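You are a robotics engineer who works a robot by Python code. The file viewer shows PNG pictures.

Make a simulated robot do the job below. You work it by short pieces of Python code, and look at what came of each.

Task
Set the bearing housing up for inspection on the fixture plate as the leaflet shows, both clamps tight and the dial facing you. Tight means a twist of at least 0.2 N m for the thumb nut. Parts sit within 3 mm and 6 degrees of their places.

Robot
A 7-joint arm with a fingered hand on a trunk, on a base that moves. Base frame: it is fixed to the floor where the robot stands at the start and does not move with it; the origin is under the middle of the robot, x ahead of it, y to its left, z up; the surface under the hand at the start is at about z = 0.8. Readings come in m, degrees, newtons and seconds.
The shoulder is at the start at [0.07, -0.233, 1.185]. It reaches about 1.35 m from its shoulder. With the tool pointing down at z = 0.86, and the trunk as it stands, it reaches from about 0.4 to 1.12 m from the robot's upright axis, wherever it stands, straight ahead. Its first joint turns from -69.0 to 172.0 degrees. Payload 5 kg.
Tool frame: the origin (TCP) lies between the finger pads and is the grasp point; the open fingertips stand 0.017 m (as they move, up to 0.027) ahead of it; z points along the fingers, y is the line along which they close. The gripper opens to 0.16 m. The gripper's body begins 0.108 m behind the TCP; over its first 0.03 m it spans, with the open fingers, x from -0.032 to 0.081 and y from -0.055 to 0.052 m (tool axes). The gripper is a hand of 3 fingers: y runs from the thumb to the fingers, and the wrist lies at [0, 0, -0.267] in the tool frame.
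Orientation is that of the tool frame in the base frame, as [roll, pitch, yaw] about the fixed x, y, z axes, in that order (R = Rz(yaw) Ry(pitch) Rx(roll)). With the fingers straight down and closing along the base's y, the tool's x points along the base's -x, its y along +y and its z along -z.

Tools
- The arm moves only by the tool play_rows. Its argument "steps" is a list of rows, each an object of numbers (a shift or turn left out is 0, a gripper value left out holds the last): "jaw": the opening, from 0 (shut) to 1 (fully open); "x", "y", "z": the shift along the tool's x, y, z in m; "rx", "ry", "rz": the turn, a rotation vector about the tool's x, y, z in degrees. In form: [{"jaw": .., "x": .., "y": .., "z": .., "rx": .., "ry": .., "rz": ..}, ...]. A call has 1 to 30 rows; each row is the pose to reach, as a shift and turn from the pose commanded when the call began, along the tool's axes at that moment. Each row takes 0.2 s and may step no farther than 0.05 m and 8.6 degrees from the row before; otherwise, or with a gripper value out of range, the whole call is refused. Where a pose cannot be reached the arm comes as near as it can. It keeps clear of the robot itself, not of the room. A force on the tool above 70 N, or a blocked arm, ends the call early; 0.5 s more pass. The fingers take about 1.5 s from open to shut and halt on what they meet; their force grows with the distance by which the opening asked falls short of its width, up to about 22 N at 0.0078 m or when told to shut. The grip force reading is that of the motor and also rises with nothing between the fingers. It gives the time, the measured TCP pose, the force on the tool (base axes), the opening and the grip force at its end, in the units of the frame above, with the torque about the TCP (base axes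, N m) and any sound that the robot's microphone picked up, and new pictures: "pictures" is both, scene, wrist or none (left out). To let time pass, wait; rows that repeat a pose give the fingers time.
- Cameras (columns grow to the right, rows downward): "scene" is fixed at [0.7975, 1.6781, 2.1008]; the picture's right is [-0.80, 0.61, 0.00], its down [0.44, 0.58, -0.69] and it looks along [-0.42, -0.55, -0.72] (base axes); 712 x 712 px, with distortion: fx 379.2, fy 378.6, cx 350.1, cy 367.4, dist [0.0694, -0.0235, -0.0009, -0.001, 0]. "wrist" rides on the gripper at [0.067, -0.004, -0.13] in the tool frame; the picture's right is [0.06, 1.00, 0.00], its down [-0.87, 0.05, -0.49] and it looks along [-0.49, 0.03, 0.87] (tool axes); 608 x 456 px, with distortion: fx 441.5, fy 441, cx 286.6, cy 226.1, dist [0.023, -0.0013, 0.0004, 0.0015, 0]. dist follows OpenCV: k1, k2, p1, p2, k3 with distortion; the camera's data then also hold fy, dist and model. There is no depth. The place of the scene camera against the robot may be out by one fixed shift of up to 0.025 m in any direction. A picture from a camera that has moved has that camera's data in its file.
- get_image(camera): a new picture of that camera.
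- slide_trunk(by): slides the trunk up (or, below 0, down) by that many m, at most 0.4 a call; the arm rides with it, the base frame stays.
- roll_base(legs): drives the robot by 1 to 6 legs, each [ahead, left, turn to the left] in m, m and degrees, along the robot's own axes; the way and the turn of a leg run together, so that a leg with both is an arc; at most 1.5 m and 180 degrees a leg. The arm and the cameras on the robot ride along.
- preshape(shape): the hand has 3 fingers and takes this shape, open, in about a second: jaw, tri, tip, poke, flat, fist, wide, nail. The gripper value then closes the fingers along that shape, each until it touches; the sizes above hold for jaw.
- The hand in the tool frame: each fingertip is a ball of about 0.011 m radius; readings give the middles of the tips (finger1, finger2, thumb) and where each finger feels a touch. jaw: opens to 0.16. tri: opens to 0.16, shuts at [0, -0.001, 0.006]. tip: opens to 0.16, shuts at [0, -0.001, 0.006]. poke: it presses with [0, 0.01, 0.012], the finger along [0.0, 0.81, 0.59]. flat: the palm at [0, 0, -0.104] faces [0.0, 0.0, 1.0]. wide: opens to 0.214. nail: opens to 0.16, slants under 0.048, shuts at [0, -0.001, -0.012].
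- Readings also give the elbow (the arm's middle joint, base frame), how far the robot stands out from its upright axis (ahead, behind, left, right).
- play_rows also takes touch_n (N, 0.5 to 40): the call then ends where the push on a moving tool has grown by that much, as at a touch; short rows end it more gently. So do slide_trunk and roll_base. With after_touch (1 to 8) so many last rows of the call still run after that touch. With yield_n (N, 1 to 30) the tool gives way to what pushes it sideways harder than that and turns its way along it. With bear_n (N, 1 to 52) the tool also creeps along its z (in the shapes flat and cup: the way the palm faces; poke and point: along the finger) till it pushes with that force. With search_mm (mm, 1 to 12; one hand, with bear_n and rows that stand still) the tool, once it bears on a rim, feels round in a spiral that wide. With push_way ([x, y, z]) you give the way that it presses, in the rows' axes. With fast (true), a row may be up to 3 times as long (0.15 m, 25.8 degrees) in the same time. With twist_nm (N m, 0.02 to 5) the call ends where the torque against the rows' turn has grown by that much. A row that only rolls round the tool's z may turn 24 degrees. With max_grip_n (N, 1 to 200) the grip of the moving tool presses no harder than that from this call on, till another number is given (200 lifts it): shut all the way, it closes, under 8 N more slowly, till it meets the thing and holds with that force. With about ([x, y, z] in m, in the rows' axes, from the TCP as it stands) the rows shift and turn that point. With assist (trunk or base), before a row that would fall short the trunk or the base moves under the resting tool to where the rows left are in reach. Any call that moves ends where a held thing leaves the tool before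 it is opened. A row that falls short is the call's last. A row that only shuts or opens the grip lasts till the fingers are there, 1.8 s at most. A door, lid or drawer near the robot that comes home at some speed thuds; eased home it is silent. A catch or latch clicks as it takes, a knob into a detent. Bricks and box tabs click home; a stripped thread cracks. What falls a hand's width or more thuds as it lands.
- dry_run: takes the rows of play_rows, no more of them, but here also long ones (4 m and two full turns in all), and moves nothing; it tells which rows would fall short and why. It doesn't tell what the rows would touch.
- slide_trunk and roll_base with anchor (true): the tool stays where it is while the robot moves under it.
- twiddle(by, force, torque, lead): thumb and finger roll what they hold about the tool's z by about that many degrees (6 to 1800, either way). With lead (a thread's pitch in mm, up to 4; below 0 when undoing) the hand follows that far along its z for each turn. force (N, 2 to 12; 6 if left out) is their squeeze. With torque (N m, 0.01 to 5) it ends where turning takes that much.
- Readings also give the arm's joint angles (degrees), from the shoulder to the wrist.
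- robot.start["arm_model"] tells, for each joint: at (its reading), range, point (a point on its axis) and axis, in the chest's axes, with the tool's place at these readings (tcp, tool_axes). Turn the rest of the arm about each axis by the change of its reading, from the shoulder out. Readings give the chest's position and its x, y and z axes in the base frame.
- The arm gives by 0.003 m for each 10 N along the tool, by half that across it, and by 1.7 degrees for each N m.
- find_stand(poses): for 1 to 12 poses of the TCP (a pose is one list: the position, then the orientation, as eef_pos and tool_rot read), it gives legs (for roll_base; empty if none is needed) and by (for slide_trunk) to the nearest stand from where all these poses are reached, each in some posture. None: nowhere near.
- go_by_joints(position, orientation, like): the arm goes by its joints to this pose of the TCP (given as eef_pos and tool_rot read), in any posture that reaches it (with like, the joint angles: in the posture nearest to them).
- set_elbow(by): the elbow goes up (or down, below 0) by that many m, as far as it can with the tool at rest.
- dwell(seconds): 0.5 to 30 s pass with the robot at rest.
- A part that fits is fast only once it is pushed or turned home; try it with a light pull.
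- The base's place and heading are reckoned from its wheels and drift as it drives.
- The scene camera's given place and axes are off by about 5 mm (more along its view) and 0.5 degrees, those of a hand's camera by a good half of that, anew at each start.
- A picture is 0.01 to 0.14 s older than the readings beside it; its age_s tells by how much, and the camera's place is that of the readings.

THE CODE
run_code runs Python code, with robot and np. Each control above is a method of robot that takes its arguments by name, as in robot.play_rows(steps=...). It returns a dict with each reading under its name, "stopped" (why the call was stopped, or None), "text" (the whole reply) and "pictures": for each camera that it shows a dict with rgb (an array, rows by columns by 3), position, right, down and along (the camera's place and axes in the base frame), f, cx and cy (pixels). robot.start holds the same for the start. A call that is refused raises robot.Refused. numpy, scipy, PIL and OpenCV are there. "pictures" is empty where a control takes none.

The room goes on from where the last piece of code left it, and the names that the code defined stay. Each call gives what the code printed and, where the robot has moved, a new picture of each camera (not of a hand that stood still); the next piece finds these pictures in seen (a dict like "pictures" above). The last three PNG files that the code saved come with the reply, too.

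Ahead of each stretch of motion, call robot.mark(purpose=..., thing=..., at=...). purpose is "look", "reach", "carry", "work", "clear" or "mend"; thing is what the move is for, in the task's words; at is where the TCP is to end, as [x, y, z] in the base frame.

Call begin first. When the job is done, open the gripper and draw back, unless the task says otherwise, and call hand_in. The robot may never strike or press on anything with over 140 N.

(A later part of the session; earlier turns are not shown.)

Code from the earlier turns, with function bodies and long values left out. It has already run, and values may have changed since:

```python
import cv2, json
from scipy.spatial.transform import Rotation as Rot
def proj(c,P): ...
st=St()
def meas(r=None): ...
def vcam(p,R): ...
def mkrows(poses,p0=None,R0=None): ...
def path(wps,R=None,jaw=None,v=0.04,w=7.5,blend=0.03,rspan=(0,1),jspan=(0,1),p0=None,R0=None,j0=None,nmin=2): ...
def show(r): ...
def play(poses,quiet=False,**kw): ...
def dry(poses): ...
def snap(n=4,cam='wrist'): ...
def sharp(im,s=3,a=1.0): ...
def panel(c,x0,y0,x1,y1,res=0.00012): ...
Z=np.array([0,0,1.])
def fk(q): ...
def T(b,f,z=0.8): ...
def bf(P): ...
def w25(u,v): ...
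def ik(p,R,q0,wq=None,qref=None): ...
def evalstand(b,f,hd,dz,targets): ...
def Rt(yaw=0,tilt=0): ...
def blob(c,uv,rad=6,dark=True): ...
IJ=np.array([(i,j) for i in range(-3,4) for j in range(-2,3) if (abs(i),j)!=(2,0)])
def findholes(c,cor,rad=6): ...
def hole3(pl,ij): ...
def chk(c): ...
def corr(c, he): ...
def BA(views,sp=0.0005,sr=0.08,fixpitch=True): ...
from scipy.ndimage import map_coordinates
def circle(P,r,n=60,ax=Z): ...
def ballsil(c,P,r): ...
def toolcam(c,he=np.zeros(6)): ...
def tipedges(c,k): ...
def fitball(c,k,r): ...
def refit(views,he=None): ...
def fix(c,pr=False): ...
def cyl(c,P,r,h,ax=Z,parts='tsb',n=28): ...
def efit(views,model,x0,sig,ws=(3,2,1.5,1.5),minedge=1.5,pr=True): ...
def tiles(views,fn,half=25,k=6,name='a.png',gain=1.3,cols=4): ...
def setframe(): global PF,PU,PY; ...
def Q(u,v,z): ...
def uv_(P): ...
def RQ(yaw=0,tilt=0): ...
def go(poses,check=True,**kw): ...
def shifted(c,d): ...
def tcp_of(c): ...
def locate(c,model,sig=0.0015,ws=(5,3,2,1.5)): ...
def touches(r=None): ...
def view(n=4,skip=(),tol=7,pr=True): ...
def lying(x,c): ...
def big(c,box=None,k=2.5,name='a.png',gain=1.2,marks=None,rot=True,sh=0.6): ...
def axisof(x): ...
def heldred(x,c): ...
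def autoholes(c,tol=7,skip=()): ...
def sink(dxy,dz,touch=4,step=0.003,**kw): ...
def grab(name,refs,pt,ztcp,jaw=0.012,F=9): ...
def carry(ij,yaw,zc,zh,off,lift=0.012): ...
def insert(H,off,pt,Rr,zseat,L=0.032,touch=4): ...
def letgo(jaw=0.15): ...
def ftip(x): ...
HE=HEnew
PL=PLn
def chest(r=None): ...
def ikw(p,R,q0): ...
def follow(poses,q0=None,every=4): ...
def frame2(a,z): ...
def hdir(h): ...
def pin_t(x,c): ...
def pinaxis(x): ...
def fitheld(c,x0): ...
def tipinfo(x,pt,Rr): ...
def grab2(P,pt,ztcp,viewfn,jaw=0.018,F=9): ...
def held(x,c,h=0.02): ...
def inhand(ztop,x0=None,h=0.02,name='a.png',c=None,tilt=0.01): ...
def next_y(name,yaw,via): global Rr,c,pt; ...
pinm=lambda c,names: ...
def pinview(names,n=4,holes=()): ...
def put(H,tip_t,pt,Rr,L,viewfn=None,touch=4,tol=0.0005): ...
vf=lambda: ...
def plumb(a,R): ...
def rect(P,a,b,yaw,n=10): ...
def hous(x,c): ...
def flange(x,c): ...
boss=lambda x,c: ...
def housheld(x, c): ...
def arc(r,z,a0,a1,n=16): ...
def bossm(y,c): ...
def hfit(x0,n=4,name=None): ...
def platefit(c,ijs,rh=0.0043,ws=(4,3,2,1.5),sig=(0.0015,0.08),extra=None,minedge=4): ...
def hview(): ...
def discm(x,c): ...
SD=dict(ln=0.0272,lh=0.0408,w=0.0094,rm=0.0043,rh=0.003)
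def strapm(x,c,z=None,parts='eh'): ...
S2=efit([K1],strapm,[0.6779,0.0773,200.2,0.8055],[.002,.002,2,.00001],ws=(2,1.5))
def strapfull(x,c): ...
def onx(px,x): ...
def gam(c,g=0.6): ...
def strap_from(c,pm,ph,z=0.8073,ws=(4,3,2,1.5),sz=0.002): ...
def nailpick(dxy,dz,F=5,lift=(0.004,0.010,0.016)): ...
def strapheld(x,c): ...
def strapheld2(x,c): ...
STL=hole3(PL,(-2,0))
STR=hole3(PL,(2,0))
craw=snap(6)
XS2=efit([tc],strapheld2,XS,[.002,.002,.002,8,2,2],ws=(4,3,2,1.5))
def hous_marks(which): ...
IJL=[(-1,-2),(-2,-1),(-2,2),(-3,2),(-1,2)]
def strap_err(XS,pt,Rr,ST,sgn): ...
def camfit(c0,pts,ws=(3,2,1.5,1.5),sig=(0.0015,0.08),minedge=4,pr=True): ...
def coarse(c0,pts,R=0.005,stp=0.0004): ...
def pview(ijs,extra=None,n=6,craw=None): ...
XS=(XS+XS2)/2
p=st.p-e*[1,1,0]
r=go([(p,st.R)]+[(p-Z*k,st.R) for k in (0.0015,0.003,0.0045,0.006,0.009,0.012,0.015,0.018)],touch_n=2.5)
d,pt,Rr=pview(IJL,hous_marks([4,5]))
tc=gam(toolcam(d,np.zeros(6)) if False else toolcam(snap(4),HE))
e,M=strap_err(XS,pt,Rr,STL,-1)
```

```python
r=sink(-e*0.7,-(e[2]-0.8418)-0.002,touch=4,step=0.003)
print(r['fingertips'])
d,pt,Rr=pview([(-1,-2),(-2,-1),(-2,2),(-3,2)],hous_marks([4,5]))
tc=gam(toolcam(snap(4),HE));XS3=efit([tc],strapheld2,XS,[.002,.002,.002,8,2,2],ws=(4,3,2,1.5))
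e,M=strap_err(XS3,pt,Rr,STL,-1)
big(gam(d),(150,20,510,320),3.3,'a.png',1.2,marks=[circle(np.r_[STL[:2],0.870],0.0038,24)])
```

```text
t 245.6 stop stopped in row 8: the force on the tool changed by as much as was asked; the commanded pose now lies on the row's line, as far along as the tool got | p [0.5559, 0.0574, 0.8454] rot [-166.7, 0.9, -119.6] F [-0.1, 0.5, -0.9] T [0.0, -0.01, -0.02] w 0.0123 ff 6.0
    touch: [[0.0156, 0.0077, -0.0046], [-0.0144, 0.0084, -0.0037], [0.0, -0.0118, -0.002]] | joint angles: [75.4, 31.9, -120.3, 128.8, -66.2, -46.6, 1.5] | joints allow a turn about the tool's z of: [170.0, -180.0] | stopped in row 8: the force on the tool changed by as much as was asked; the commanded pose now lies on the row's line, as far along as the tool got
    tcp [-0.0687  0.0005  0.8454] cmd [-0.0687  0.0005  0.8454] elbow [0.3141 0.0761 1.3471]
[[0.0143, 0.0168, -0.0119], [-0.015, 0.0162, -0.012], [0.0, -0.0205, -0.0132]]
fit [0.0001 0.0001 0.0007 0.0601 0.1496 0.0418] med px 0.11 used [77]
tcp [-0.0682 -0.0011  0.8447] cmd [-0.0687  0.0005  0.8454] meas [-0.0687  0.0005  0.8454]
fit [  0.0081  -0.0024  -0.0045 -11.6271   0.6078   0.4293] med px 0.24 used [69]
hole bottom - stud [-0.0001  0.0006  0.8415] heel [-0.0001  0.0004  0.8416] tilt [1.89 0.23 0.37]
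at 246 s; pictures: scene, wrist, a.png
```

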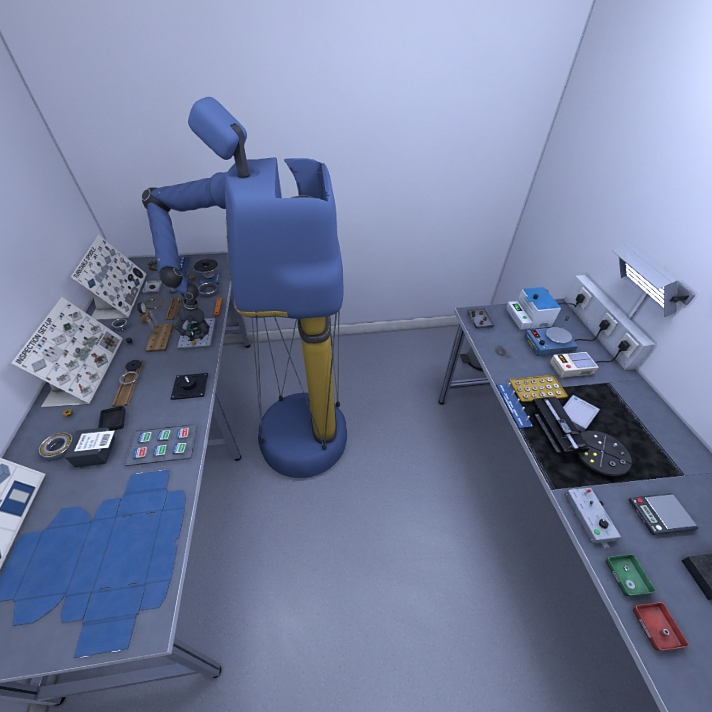

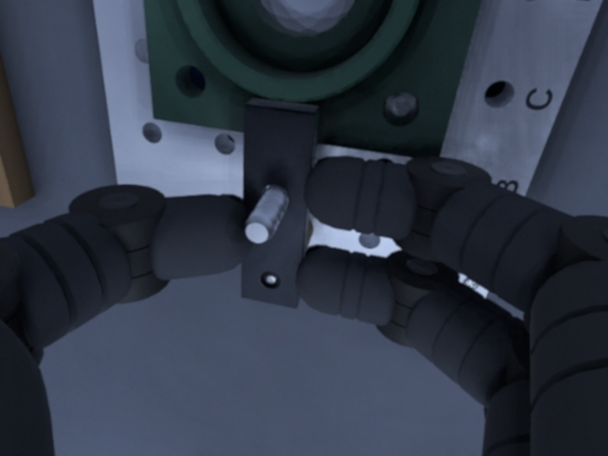

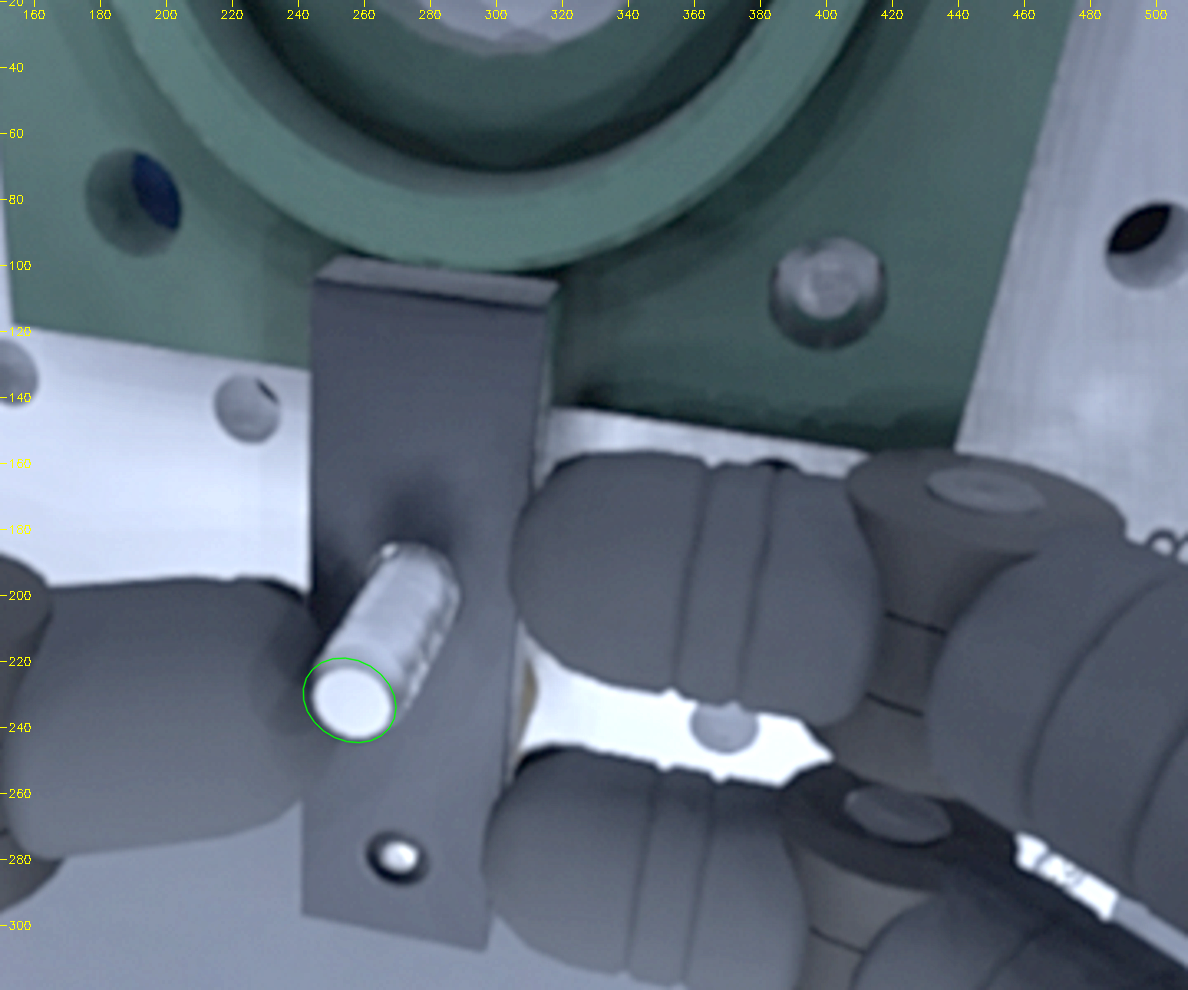

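```python
robot.mark(purpose='clear',thing=st.thing,at=(st.p+Z*0.05).tolist())
go([(st.p,st.R,0.21)],quiet=True,max_grip_n=200)
Rs=RQ(S2[2]-180);G=Q(S2[0]-0.0008,S2[1],0)+hdir(S2[2])*0.0065
pg=G.copy();pg[2]=0.818
robot.mark(purpose='reach',thing=st.thing,at=np.r_[pg[:2],0.80].tolist())
ps=path([np.r_[st.p[:2],0.93],Q(0.40,0.02,0.965),np.r_[pg[:2],0.96],pg],Rs,v=0.042,blend=0.05,rspan=(0.06,0.75))
print(len(ps));follow(ps,every=6)
r=go(ps);print(r['fingertips'])
c=snap(6);K7=corr(c,HE)
S2b=efit([coarse(gam(K7),strapm(S2,K7),R=0.004,stp=0.0005)],strapm,S2,[.002,.002,2,.002])
big(gam(K7),(130,60,450,330),3.5,'a.png',1.6,marks=strapm(S2,K7))
```

```text
25
0 [  77.   33. -120.  130.  -66.  -45.    1.] err 0.0 [0.3214 0.0763 1.3613]
6 [  86.   59. -119.  136.  -66.  -33.    1.] err 0.0 [ 0.5124 -0.0724  1.4536]
12 [  92.   83. -116.  122.  -66.  -17.   -9.] err 0.0 [ 0.61   -0.2886  1.4791]
18 [  93.   86. -115.   93.  -68.   -1.  -15.] err 0.0 [ 0.6145 -0.3118  1.4813]
24 [  79.   76. -120.   72.  -50.    9.  -21.] err 0.0 [ 0.5905 -0.225   1.4421]
t 252.5 stop None | p [0.2333, -0.621, 0.8195] rot [-179.7, -0.2, 170.0] F [0.5, 0.2, 0.3] T [-0.02, -0.04, 0.0] w 0.0326 ff 0.1
    joint angles: [78.4, 77.3, -118.0, 74.1, -51.0, 6.8, -21.3] | joints allow a turn about the tool's z of: [200.0, -150.0]
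    tcp [0.6794 0.068  0.8195] cmd [0.6791 0.0709 0.818 ] elbow [ 0.5938 -0.2367  1.4475]
[[0.015, 0.0272, -0.0124], [-0.0152, 0.028, -0.0121], [0.0005, -0.0288, -0.0128]]
fit [  0.6776   0.0771 200.9669   0.8052] med px 0.26 used [64]
at 253 s; pictures: scene, wrist, a.png
```

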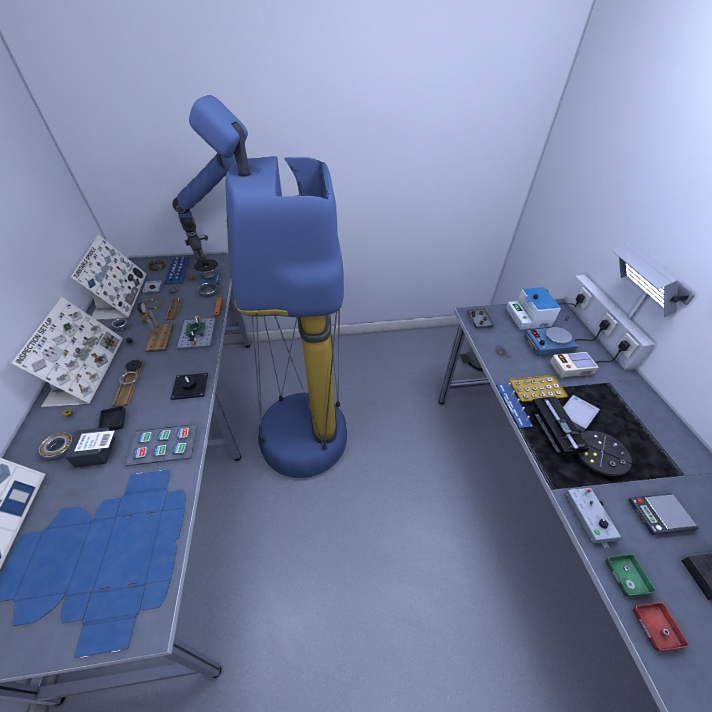

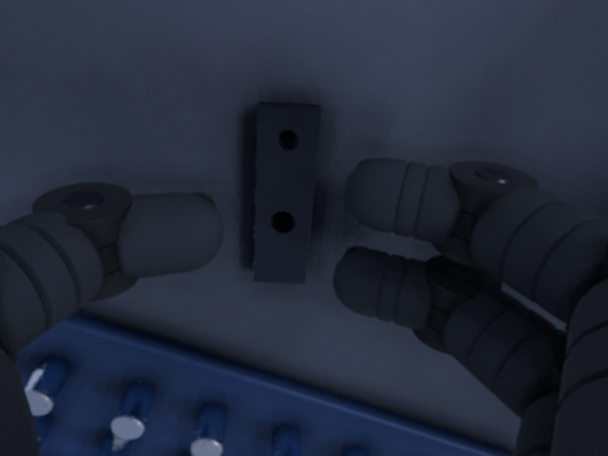

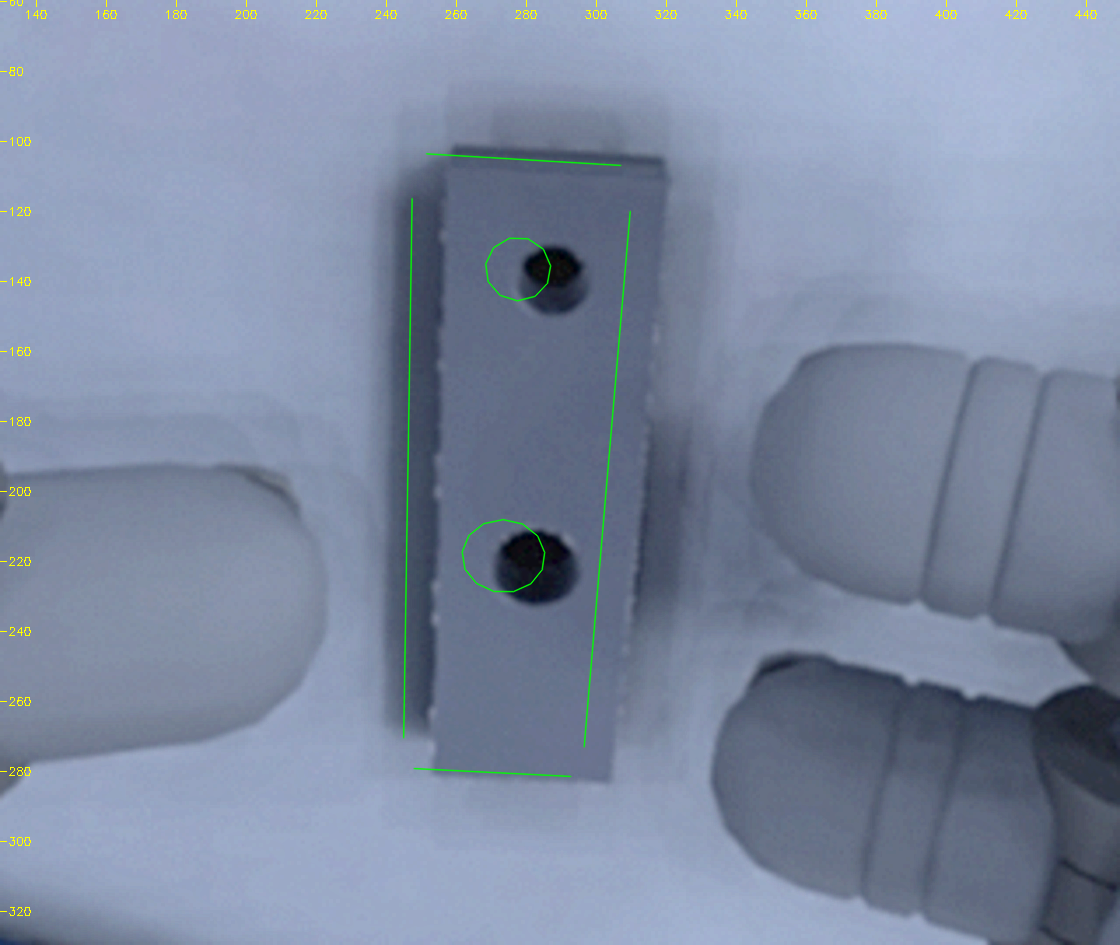

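```python
S2b=strap_from(K7,(283,221.5),(287.5,139.5),z=0.8055)
pt,Rr=tcp_of(K7);m=Rr.T@(Q(S2b[0],S2b[1],S2b[3])+hdir(S2b[2])*0.0065-pt);print(m,Rr.T@hdir(S2b[2]))
p=st.p+st.R@np.array([m[0],m[1]+0.0005,m[2]-0.004])
go(path([p],v=0.008),quiet=True)
r=nailpick(np.zeros(3),-0.015,F=6)
st.sg=1
c=snap(6);tc=gam(toolcam(c,HE))
big(tc,(200,80,360,330),4.5,'a.png',1.6)
```

```text
fit [   0.6742    0.0769 -159.0319    0.8052] med px 0.29 used [65]
[-0.0036  0.0008  0.0147] [ 1.     -0.0067  0.0001]
t 255.2 stop stopped in row 5: the force on the tool changed by as much as was asked; the commanded pose now lies on the row's line, as far along as the tool got | p [0.2359, -0.6192, 0.7989] rot [-179.7, -0.1, 170.1] F [1.0, 0.3, 1.6] T [0.01, 0.0, -0.02] w 0.0336 ff 0.0
    touch: [-, [-0.0151, 0.0204, -0.0011], -] | joint angles: [77.7, 75.5, -120.3, 72.6, -48.1, 8.0, -20.2] | joints allow a turn about the tool's z of: [200.0, -160.0] | stopped in row 5: the force on the tool changed by as much as was asked; the commanded pose now lies on the row's line, as far along as the tool got
    tcp [0.6765 0.0693 0.7989] cmd [0.6765 0.0693 0.7989] elbow [ 0.5858 -0.2243  1.4412]
[[0.015, 0.0272, -0.0124], [-0.0152, 0.028, -0.0121], [0.0005, -0.0288, -0.0128]]
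t 256.5 stop None | p [0.2357, -0.6188, 0.7984] rot [-179.7, -0.1, 170.1] F [-0.1, 0.1, 2.1] T [-0.03, -0.04, -0.01] w 0.0192 ff 0.0
    mean force: [0.1, 0.37, 2.0] | touch: [-, [-0.0149, 0.0143, -0.0052], [0.0002, -0.0183, -0.0044]] | joint angles: [77.6, 75.5, -120.3, 72.6, -48.0, 7.9, -20.2] | joints allow a turn about the tool's z of: [200.0, -160.0]
    tcp [0.6763 0.0689 0.7984] cmd [0.6763 0.0689 0.7984] elbow [ 0.5858 -0.2243  1.4412]
[[0.0149, 0.0186, -0.0118], [-0.0149, 0.0179, -0.0123], [0.0002, -0.022, -0.0131]]
t 257.6 stop None | p [0.238, -0.6185, 0.8142] rot [-179.7, -0.1, 170.1] F [0.2, 0.6, -0.6] T [0.0, -0.02, 0.01] w 0.0125 ff 5.8
    touch: [-, [-0.0099, 0.009, -0.0019], [-0.0067, -0.0115, -0.0023]] | joint angles: [78.9, 76.5, -119.6, 73.8, -49.9, 7.2, -20.6] | joints allow a turn about the tool's z of: [200.0, -150.0]
    tcp [0.6749 0.0708 0.8142] cmd [0.6763 0.0689 0.8144] elbow [ 0.5907 -0.2328  1.4461]
[[0.0153, 0.0138, -0.0128], [-0.015, 0.015, -0.0121], [0.0001, -0.0191, -0.0139]]
at 258 s; pictures: scene, wrist, a.png
```

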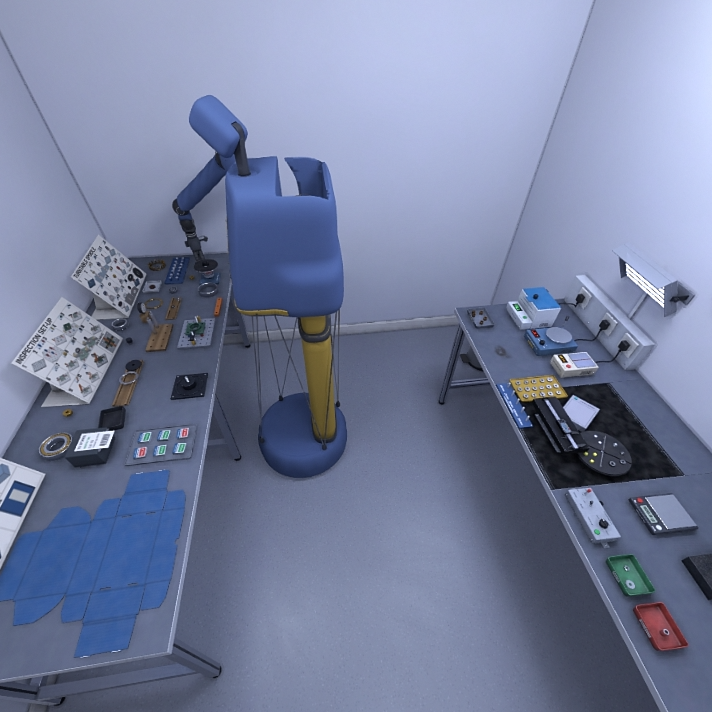

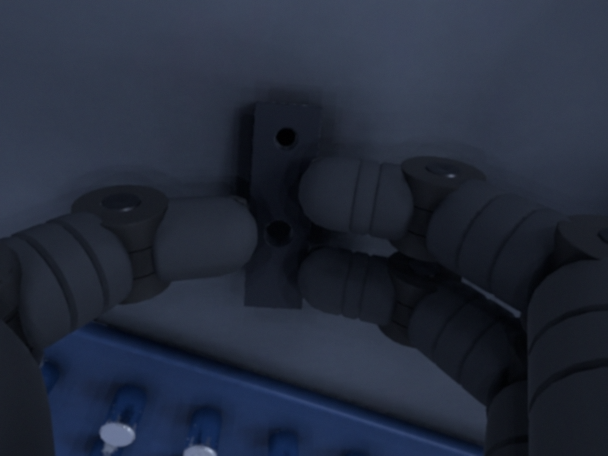

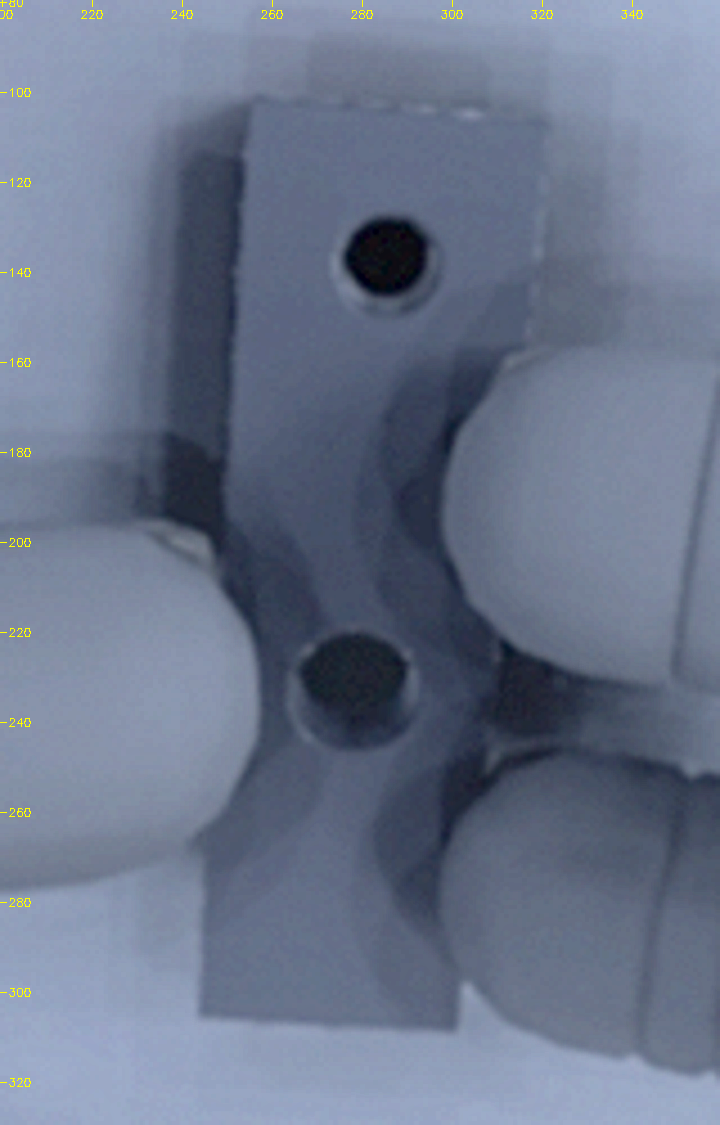

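```python
def strapheld3(x,c):
    L=strapheld2(x,c);return L[:2]+L[3:]
XS=efit([tc],strapheld3,[-0.008,-0.001,-0.001,0,-15,1],[.002,.002,.003,4,8,2],ws=(8,6,4,3,2,1.5))
big(tc,(200,80,360,330),4.5,'a.png',1.6,marks=strapheld3(XS,tc))
M=Rot.from_rotvec(XS[3:6],degrees=True).as_matrix()
for q in [(0.04,0,0.008),(-0.027,0,0.008)]:print(q,M@np.array(q)+XS[:3])
```

```text
fit [-0.0052 -0.0005 -0.0022  1.1433 -9.19    1.2514] med px 0.19 used [61]
(0.04, 0, 0.008) [0.033  0.0001 0.0121]
(-0.027, 0, 0.008) [-0.0331 -0.0012  0.0013]
at 258 s; pictures: a.png
```

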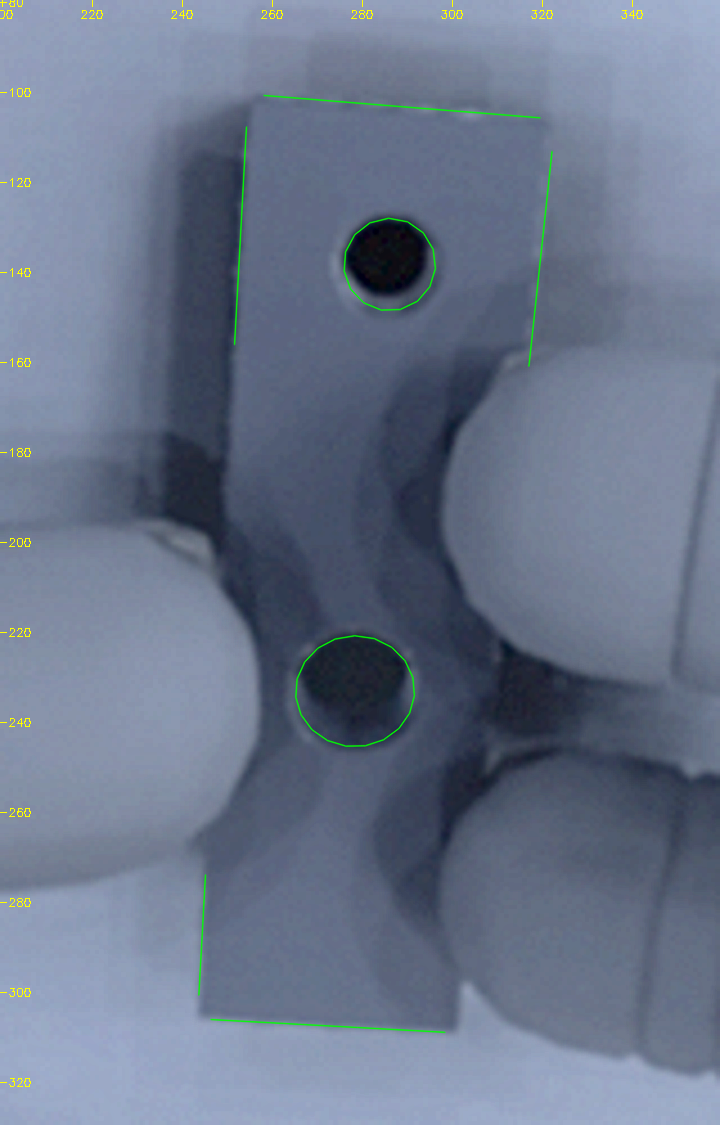

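```python
def shut(F,bear=3,jaw=0.0,tries=3,n=4):
    kw=dict(bear_n=bear) if bear else {}
    r=go([(st.p,st.R,jaw)]*n,max_grip_n=F,check=False,**kw)
    for k in range(tries):
        if r['finger_force']>0.8*F: break
        r=go([(st.p,st.R,jaw)]*3,max_grip_n=F,check=False,**kw)
    print(r['fingertips']);return r
def nailpick(dxy,dz,F=5,lift=(0.004,0.010,0.016)):
    r=sink(dxy,dz,touch=2.5,step=0.003);print(r['fingertips'])
    assert r['stopped'],'no touch'
    r=go([(st.p,st.R),(st.p,st.R)],bear_n=3,check=False,quiet=True)
    r=shut(F)
    assert r['finger_force']>0.7*F
    if lift:
        p0=st.p.copy();robot.mark(purpose='carry',thing=st.thing,at=(p0+Z*lift[-1]).tolist())
        r=go([(p0+Z*d,st.R) for d in lift]);print(r['fingertips'])
    return r
robot.mark(purpose='mend',thing=st.thing,at=(st.p-Z*0.015).tolist())
p0=st.p.copy()
r=go([(p0-Z*0.004,st.R),(p0-Z*0.008,st.R),(p0-Z*0.0105,st.R),(p0-Z*0.0105,st.R,0.17)],max_grip_n=200)
r=nailpick(np.zeros(3),-0.009,F=6)
c=snap(6);tc=gam(toolcam(c,HE))
big(tc,(200,80,360,330),4.5,'a.png',1.6)
```

```text
t 259.5 stop None | p [0.2362, -0.6193, 0.803] rot [-179.7, -0.2, 170.1] F [0.4, 0.3, -0.1] T [0.0, -0.01, 0.01] w 0.0284 ff 0.0
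    joint angles: [77.7, 75.8, -119.7, 72.9, -48.8, 7.7, -20.4] | joints allow a turn about the tool's z of: [200.0, -160.0]
    tcp [0.6765 0.0696 0.803 ] cmd [0.6763 0.0689 0.8039] elbow [ 0.5878 -0.2268  1.4415]
t 260.7 stop stopped in row 3: the force on the tool changed by as much as was asked; the commanded pose now lies on the row's line, as far along as the tool got | p [0.2379, -0.6191, 0.7981] rot [-179.8, -0.1, 170.1] F [0.5, -0.1, 0.6] T [-0.03, 0.0, 0.01] w 0.0282 ff 0.1
    touch: [-, [-0.0147, 0.018, -0.0014], -] | joint angles: [77.2, 75.6, -119.6, 72.7, -48.3, 7.7, -20.3] | joints allow a turn about the tool's z of: [200.0, -160.0] | stopped in row 3: the force on the tool changed by as much as was asked; the commanded pose now lies on the row's line, as far along as the tool got
    tcp [0.6754 0.071  0.7981] cmd [0.6754 0.071  0.7981] elbow [ 0.5873 -0.2246  1.4402]
[[0.0155, 0.0249, -0.0123], [-0.0146, 0.023, -0.0117], [-0.0008, -0.0264, -0.0133]]
t 262.9 stop None | p [0.2357, -0.6196, 0.7976] rot [-179.8, -0.2, 170.0] F [-0.4, 0.4, 2.7] T [0.04, 0.02, -0.05] w 0.0169 ff 5.9
    mean force: [0.31, 0.6, 2.88] | touch: [[0.0147, 0.0141, -0.0063], [-0.0152, 0.0109, -0.0074], [0.0003, -0.0102, -0.0103]] | joint angles: [77.0, 75.5, -119.5, 72.5, -48.3, 7.9, -20.3] | joints allow a turn about the tool's z of: [200.0, -160.0]
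    tcp [0.677  0.0693 0.7976] cmd [0.677  0.0693 0.7976] elbow [ 0.587  -0.227   1.4375]
[[0.0151, 0.0184, -0.0116], [-0.0155, 0.017, -0.0119], [-0.0005, -0.021, -0.0139]]
t 264.0 stop None | p [0.2355, -0.6183, 0.8145] rot [-179.7, -0.1, 170.0] F [0.4, 0.1, -0.5] T [0.0, -0.04, 0.01] w 0.0136 ff 5.7
    touch: [[0.0177, 0.0084, -0.003], [-0.0137, 0.0093, -0.002], [-0.0028, -0.011, -0.0016]] | joint angles: [78.4, 76.7, -118.8, 74.0, -50.2, 6.9, -20.7] | joints allow a turn about the tool's z of: [200.0, -150.0]
    tcp [0.676  0.0685 0.8145] cmd [0.677  0.0693 0.8136] elbow [ 0.591  -0.2352  1.4449]
[[0.0142, 0.0162, -0.0123], [-0.0153, 0.0161, -0.0116], [-0.0006, -0.0182, -0.0138]]
at 264 s; pictures: scene, wrist, a.png
```

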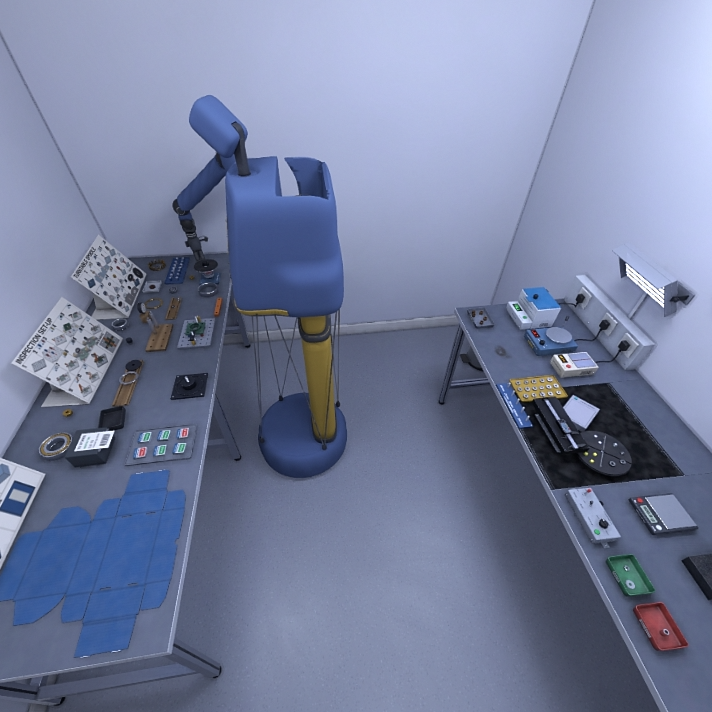

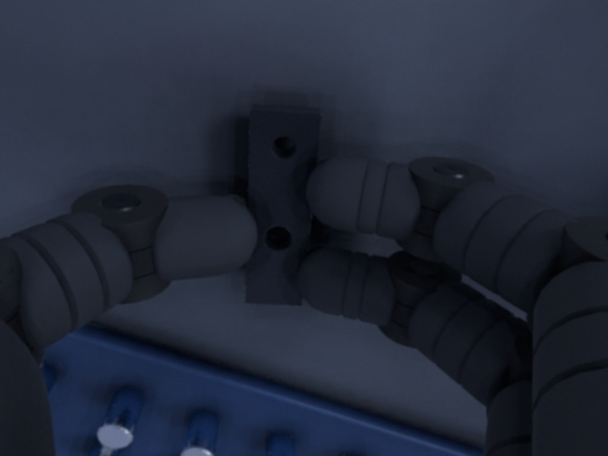

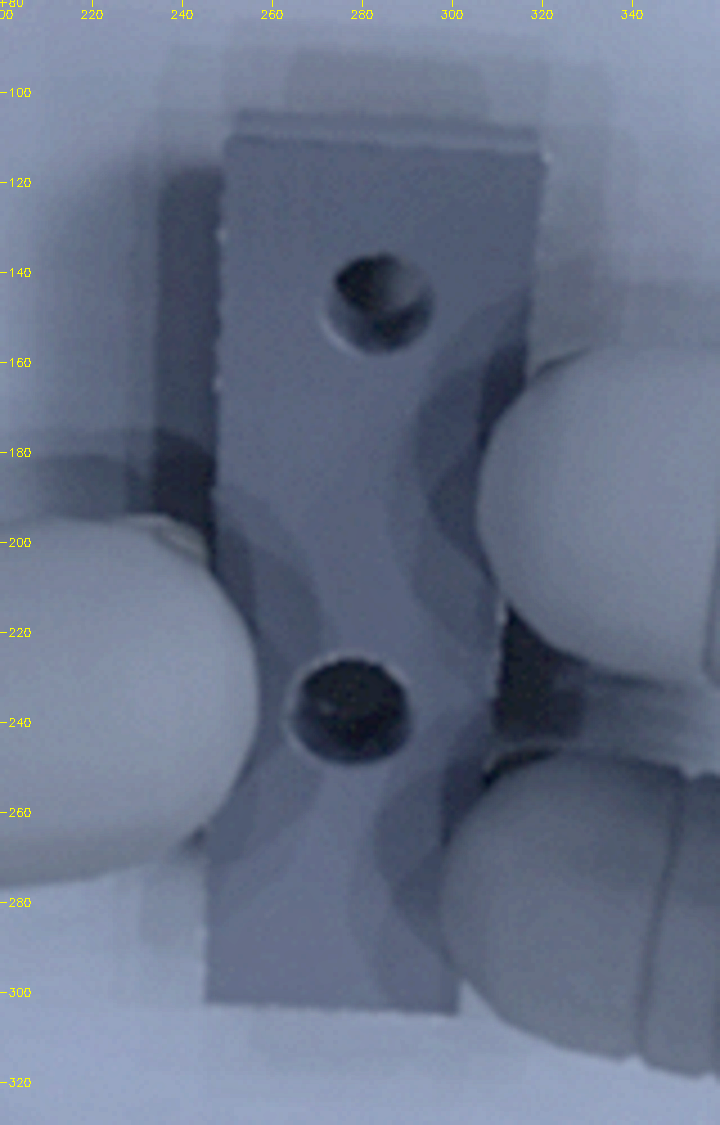

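```python
XS=efit([tc],strapheld2,[-0.006,-0.001,-0.004,0,1,1],[.002,.002,.003,4,4,2],ws=(6,4,3,2,1.5))
big(tc,(200,80,360,330),3,'b.png',1.6,marks=strapheld2(XS,tc))
assert np.abs(XS[3:]).max()<5
def visible(c,P,mask):
    P=np.atleast_2d(P);uv=proj(c,P)
    ok=(uv[:,0]>3)&(uv[:,0]<604)&(uv[:,1]>3)&(uv[:,1]<452)
    for x0,y0,x1,y1 in mask: ok&=~((uv[:,0]>x0)&(uv[:,0]<x1)&(uv[:,1]>y0)&(uv[:,1]<y1))
    C=uv_(c['position']);U=np.array([uv_(p) for p in P])
    for (u0,u1,v0,v1,z0,z1) in BLOCK:
        for z in np.linspace(z0,z1,7):
            t=(z-U[:,2])/(C[2]-U[:,2]);X=U+(C-U)*t[:,None]
            ok&=~((t>0.004)&(X[:,0]>u0)&(X[:,0]<u1)&(X[:,1]>v0)&(X[:,1]<v1))
    return ok
BLOCK=[(-0.046,0.043,-0.045,0.044,0.832,0.8415),(-0.031,0.029,-0.03,0.03,0.842,0.854),(-0.101,-0.032,-0.011,0.011,0.842,0.850),(0.081,0.099,-0.009,0.009,0.813,0.842),(-0.099,-0.081,-0.009,0.009,0.813,0.842),(0.055,0.065,-0.005,0.005,0.813,0.87),(-0.065,-0.055,-0.005,0.005,0.813,0.87)]+[(0.03*i-0.009,0.03*i+0.009,0.03*j-0.009,0.03*j+0.009,0.813,0.832) for i in(1,-1) for j in(1,-1)]
MASK=[(0,180,262,456),(294,150,608,456),(240,95,325,312)]
def aview(mask=None,n=6,craw=None):
    mask=MASK if mask is None else mask
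    craw=snap(n) if craw is None else craw;c0=corr(craw,HE)
    cand=[circle(hole3(PL,ij),0.0041,20) for ij in IJ if tuple(ij) not in[(2,0),(-2,0),(3,0),(-3,0),(1,1),(1,-1),(-1,1),(-1,-1)]]+hous_marks([4,5,6,7])
    pts=[p for p in cand if visible(c0,p,mask).all()]
    print(len(pts),'marks')
    d=camfit(coarse(c0,pts),pts);pt,Rr=tcp_of(d);print('tcp',uv_(pt),'cmd',uv_(st.p),'meas',uv_(meas()[0]));return d,pt,Rr
MS=Rot.from_rotvec(XS[3:6],degrees=True).as_matrix();Rp=RQ(90)@MS.T
pe=np.r_[STR[:2],0.870+0.008+0.007]-Rp@XS[:3]
robot.mark(purpose='carry',thing=st.thing,at=(pe-Z*0.035).tolist())
ps=path([np.r_[st.p[:2],0.96],Q(0.40,0.02,0.96),np.r_[pe[:2],0.93],pe],Rp,v=0.035,blend=0.045,rspan=(0.22,0.9))
r=go(ps);print(r['fingertips'])
craw=snap(6);tc=gam(toolcam(craw,HE))
XS2=efit([tc],strapheld2,XS,[.002,.002,.002,4,2,2],ws=(4,3,2,1.5))
d,pt,Rr=aview(craw=craw)
strap_err(XS,pt,Rr,STR,1);e,M=strap_err(XS2,pt,Rr,STR,1)
big(d,None,2,'a.png',1.4,marks=d['pts']+[circle(np.r_[STR[:2],0.870],0.0038,24)])
```

```text
fit [-0.0062 -0.0008 -0.0033  0.4016  0.5093  0.0667] med px 0.30 used [78]
t 269.3 stop None | p [0.4871, -0.0576, 0.8822] rot [179.6, 0.5, -120.7] F [0.5, -0.7, -0.7] T [0.01, -0.01, 0.0] w 0.0117 ff 5.9
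    touch: [[0.0143, 0.0074, -0.0025], [-0.0154, 0.0081, -0.0018], [-0.0006, -0.0119, -0.0007]] | joint angles: [80.5, 50.3, -117.0, 128.2, -65.2, -25.2, -17.1] | joints allow a turn about the tool's z of: [190.0, -150.0]
    tcp [ 0.0653 -0.0002  0.8822] cmd [ 0.0662 -0.0008  0.8816] elbow [ 0.4566 -0.0171  1.4124]
[[0.0153, 0.0143, -0.012], [-0.0154, 0.0142, -0.0114], [-0.0001, -0.0198, -0.0131]]
fit [-0.0072 -0.0021 -0.0008 -1.3773 -1.5626  0.4227] med px 0.31 used [72]
6 marks
fit [ 0.0001  0.0001  0.0017 -0.0442  0.011   0.0532] med px 0.25 used [120]
tcp [0.0661 0.0001 0.881 ] cmd [ 0.0662 -0.0008  0.8816] meas [ 0.0653 -0.0002  0.8822]
hole bottom - stud [-0.0001  0.0009  0.8764] heel [-0.0001  0.0009  0.8764] tilt [ 0.1   0.08 -0.1 ]
hole bottom - stud [-0.0013  0.002   0.8739] heel [-0.0013  0.0017  0.8728] tilt [-1.68  2.15 -0.45]
at 269 s; pictures: scene, wrist, b.png, a.png
```

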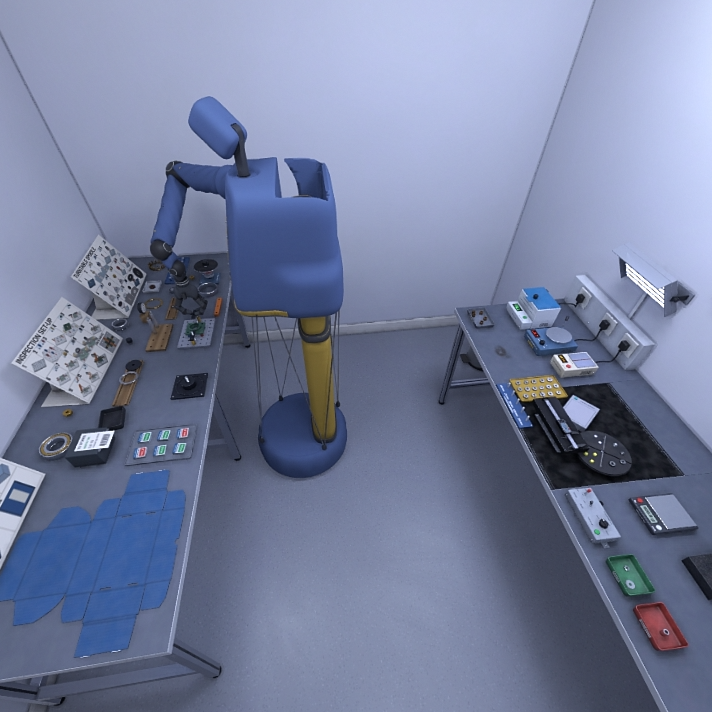

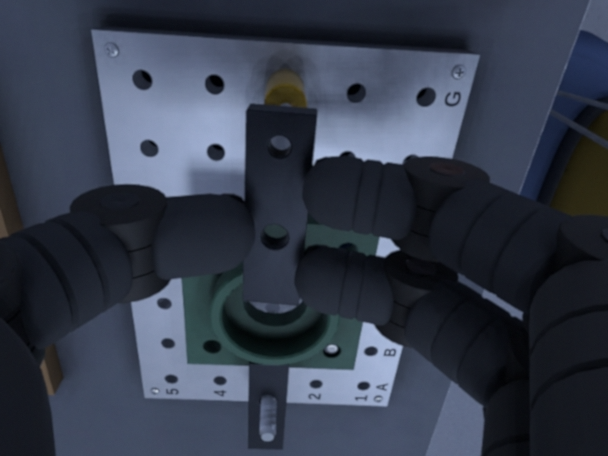

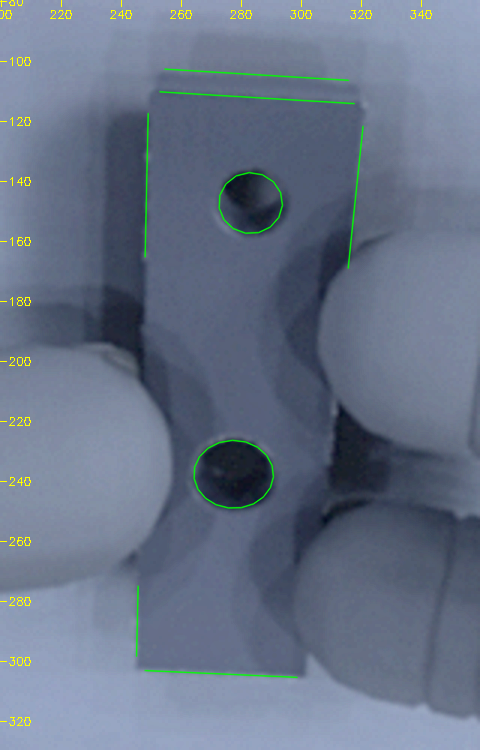

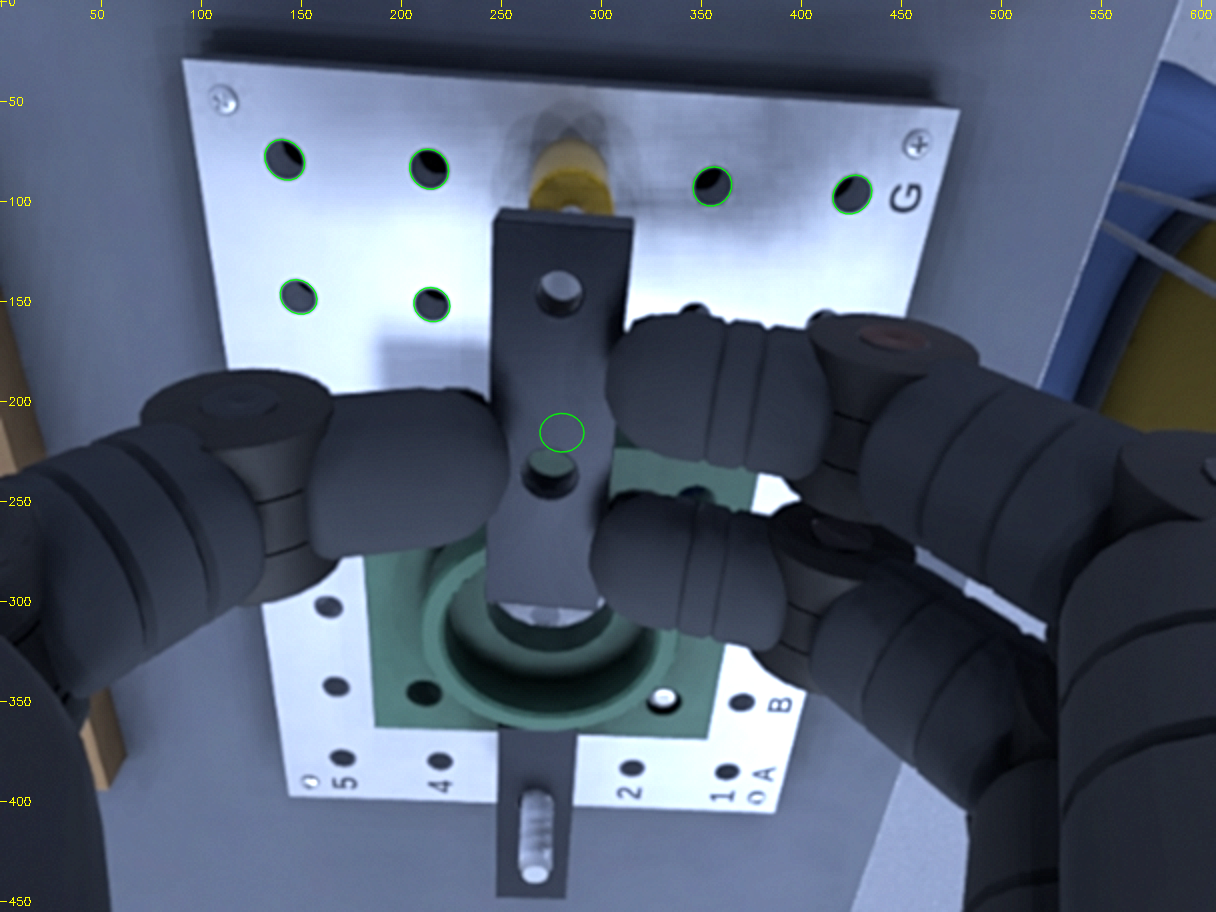

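```python
def strapheld4(x,c):
    M=Rot.from_rotvec(x[3:6],degrees=True).as_matrix();sg=st.sg;b=x[6];w=SD['w']+b;L=[]
    s=np.linspace(-0.9,0.9,9)[:,None];xe=0.027 if sg<0 else 0.040;xf_=-0.040 if sg<0 else -0.027
    L+=[np.array([xf_-b,0,0])+s*[0,w*0.8,0],np.array([xe+b,0,0.0075])+s*[0,w,0]]
    L+=[np.array([0,-w,0])+np.linspace(xe-0.028,xe-0.002,10)[:,None]*[1,0,0],np.array([0,w,0])+np.linspace(xe-0.016,xe-0.002,6)[:,None]*[1,0,0]]
    L.append(np.array([0,-w,0])+np.linspace(xf_+0.002,xf_+0.012,6)[:,None]*[1,0,0])
    L+=[circle([0,0,0],SD['rm']+x[7],20),circle([sg*0.03,0,0],SD['rh']+x[7],16)]
    return [l@M.T+x[:3] for l in L]
MASK=[(0,180,262,300),(0,300,135,456),(294,150,608,345),(385,345,608,456),(240,95,325,312)]
d,pt,Rr=aview(craw=craw)
X4=efit([tc],strapheld4,np.r_[-0.0062,-0.0019,-0.0025,0,0.5,0.4,0,0],[.002,.002,.0008,2,1.5,2,.0005,.0005],ws=(3,2,1.5),minedge=1)
big(tc,(200,80,360,330),4,'b.png',1.6,marks=strapheld4(X4,tc))
e,M=strap_err(X4,pt,Rr,STR,1)
```

```text
11 marks
fit [-0.0003  0.0007  0.0003 -0.1102 -0.0969  0.0177] med px 0.32 used [220]
tcp [0.0661 0.0003 0.881 ] cmd [ 0.0662 -0.0008  0.8816] meas [ 0.0653 -0.0002  0.8822]
fit [-0.0069 -0.0017 -0.0018 -3.5072 -0.0849 -0.2307 -0.      0.0005] med px 0.14 used [74]
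hole bottom - stud [-0.0008  0.0015  0.8748] heel [-0.0008  0.0016  0.8745] tilt [-3.94  0.67  0.25]
at 269 s; pictures: b.png
```

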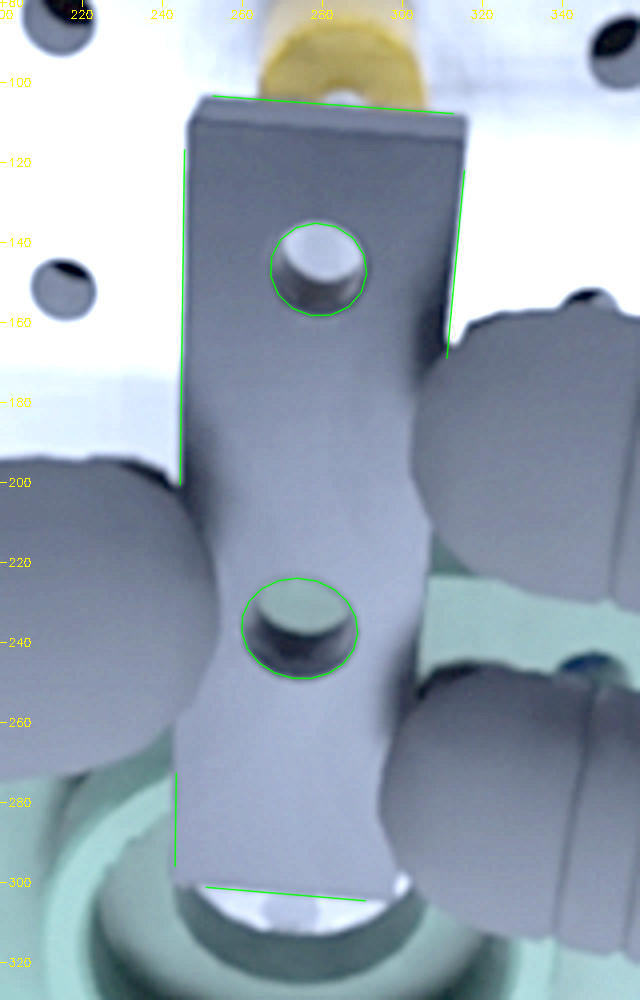

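```python
robot.mark(purpose='work',thing=st.thing,at=(st.p-Z*0.033).tolist())
XS=X4[:6].copy();XS[3]=-2.7
e,M=strap_err(XS,pt,Rr,STR,1)
dR=RQ(90)@M.T;b_t=XS[:3]+Rot.from_rotvec(XS[3:6],degrees=True).as_matrix()[:,2]*0.008
R2=dR@st.R;p=st.p+st.R@b_t-R2@b_t-e*[1,1,0]-Z*(e[2]-0.8725)
go([(st.p+(p-st.p)*[.7,.7,.4],R2),(p,R2)],quiet=True)
d,pt,Rr=aview();e,M=strap_err(XS,pt,Rr,STR,1)
assert np.linalg.norm(e[:2])<0.002
p=st.p-e*[1,1,0]*0.8
r=go([(p-Z*0.0005,st.R)]+[(p-Z*k,st.R) for k in (0.002,0.0035,0.005,0.007,0.010,0.013,0.016,0.019)],touch_n=3.5)
print(r['fingertips'])
craw=snap(6);d,pt,Rr=aview(craw=craw);e,M=strap_err(XS,pt,Rr,STR,1)
big(gam(d),(150,60,450,330),3.5,'a.png',1.2,marks=[circle(np.r_[STR[:2],0.870],0.0038,24)])
```

```text
hole bottom - stud [-0.0008  0.0016  0.8748] heel [-0.0008  0.0017  0.8744] tilt [-3.13  0.67  0.24]
12 marks
fit [-0.0007  0.      0.001  -0.1256 -0.1209 -0.0043] med px 0.31 used [240]
tcp [ 0.0677 -0.0021  0.8779] cmd [ 0.0669 -0.0027  0.8793] meas [ 0.0656 -0.0016  0.8779]
hole bottom - stud [ 0.0009 -0.0004  0.8717] heel [ 0.0009 -0.0003  0.8718] tilt [ 0.02 -0.11  0.26]
t 271.4 stop stopped in row 4: the force on the tool changed by as much as was asked; the commanded pose now lies on the row's line, as far along as the tool got | p [0.4845, -0.0559, 0.8776] rot [-177.2, -0.3, -120.6] F [-0.1, 0.1, -0.5] T [-0.03, 0.0, -0.04] w 0.0113 ff 6.2
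    touch: [[0.014, 0.008, -0.0024], [-0.0162, 0.0076, -0.0016], [-0.002, -0.0115, -0.001]] | joint angles: [79.5, 50.2, -117.6, 129.7, -64.9, -30.4, -16.1] | joints allow a turn about the tool's z of: [190.0, -160.0] | stopped in row 4: the force on the tool changed by as much as was asked; the commanded pose now lies on the row's line, as far along as the tool got
    tcp [ 0.0651 -0.0033  0.8776] cmd [ 0.0651 -0.0033  0.8776] elbow [ 0.4591 -0.0161  1.4036]
[[0.0153, 0.0143, -0.012], [-0.0151, 0.0159, -0.0119], [-0.0007, -0.0195, -0.0118]]
12 marks
fit [-0.0002  0.0006 -0.0006 -0.1212 -0.1705 -0.0018] med px 0.30 used [240]
tcp [ 0.0666 -0.0034  0.8763] cmd [ 0.0651 -0.0033  0.8776] meas [ 0.0651 -0.0033  0.8776]
hole bottom - stud [-0.0002 -0.0017  0.8701] heel [-0.0002 -0.0016  0.8702] tilt [ 0.03 -0.1   0.25]
at 271 s; pictures: scene, wrist, a.png
```

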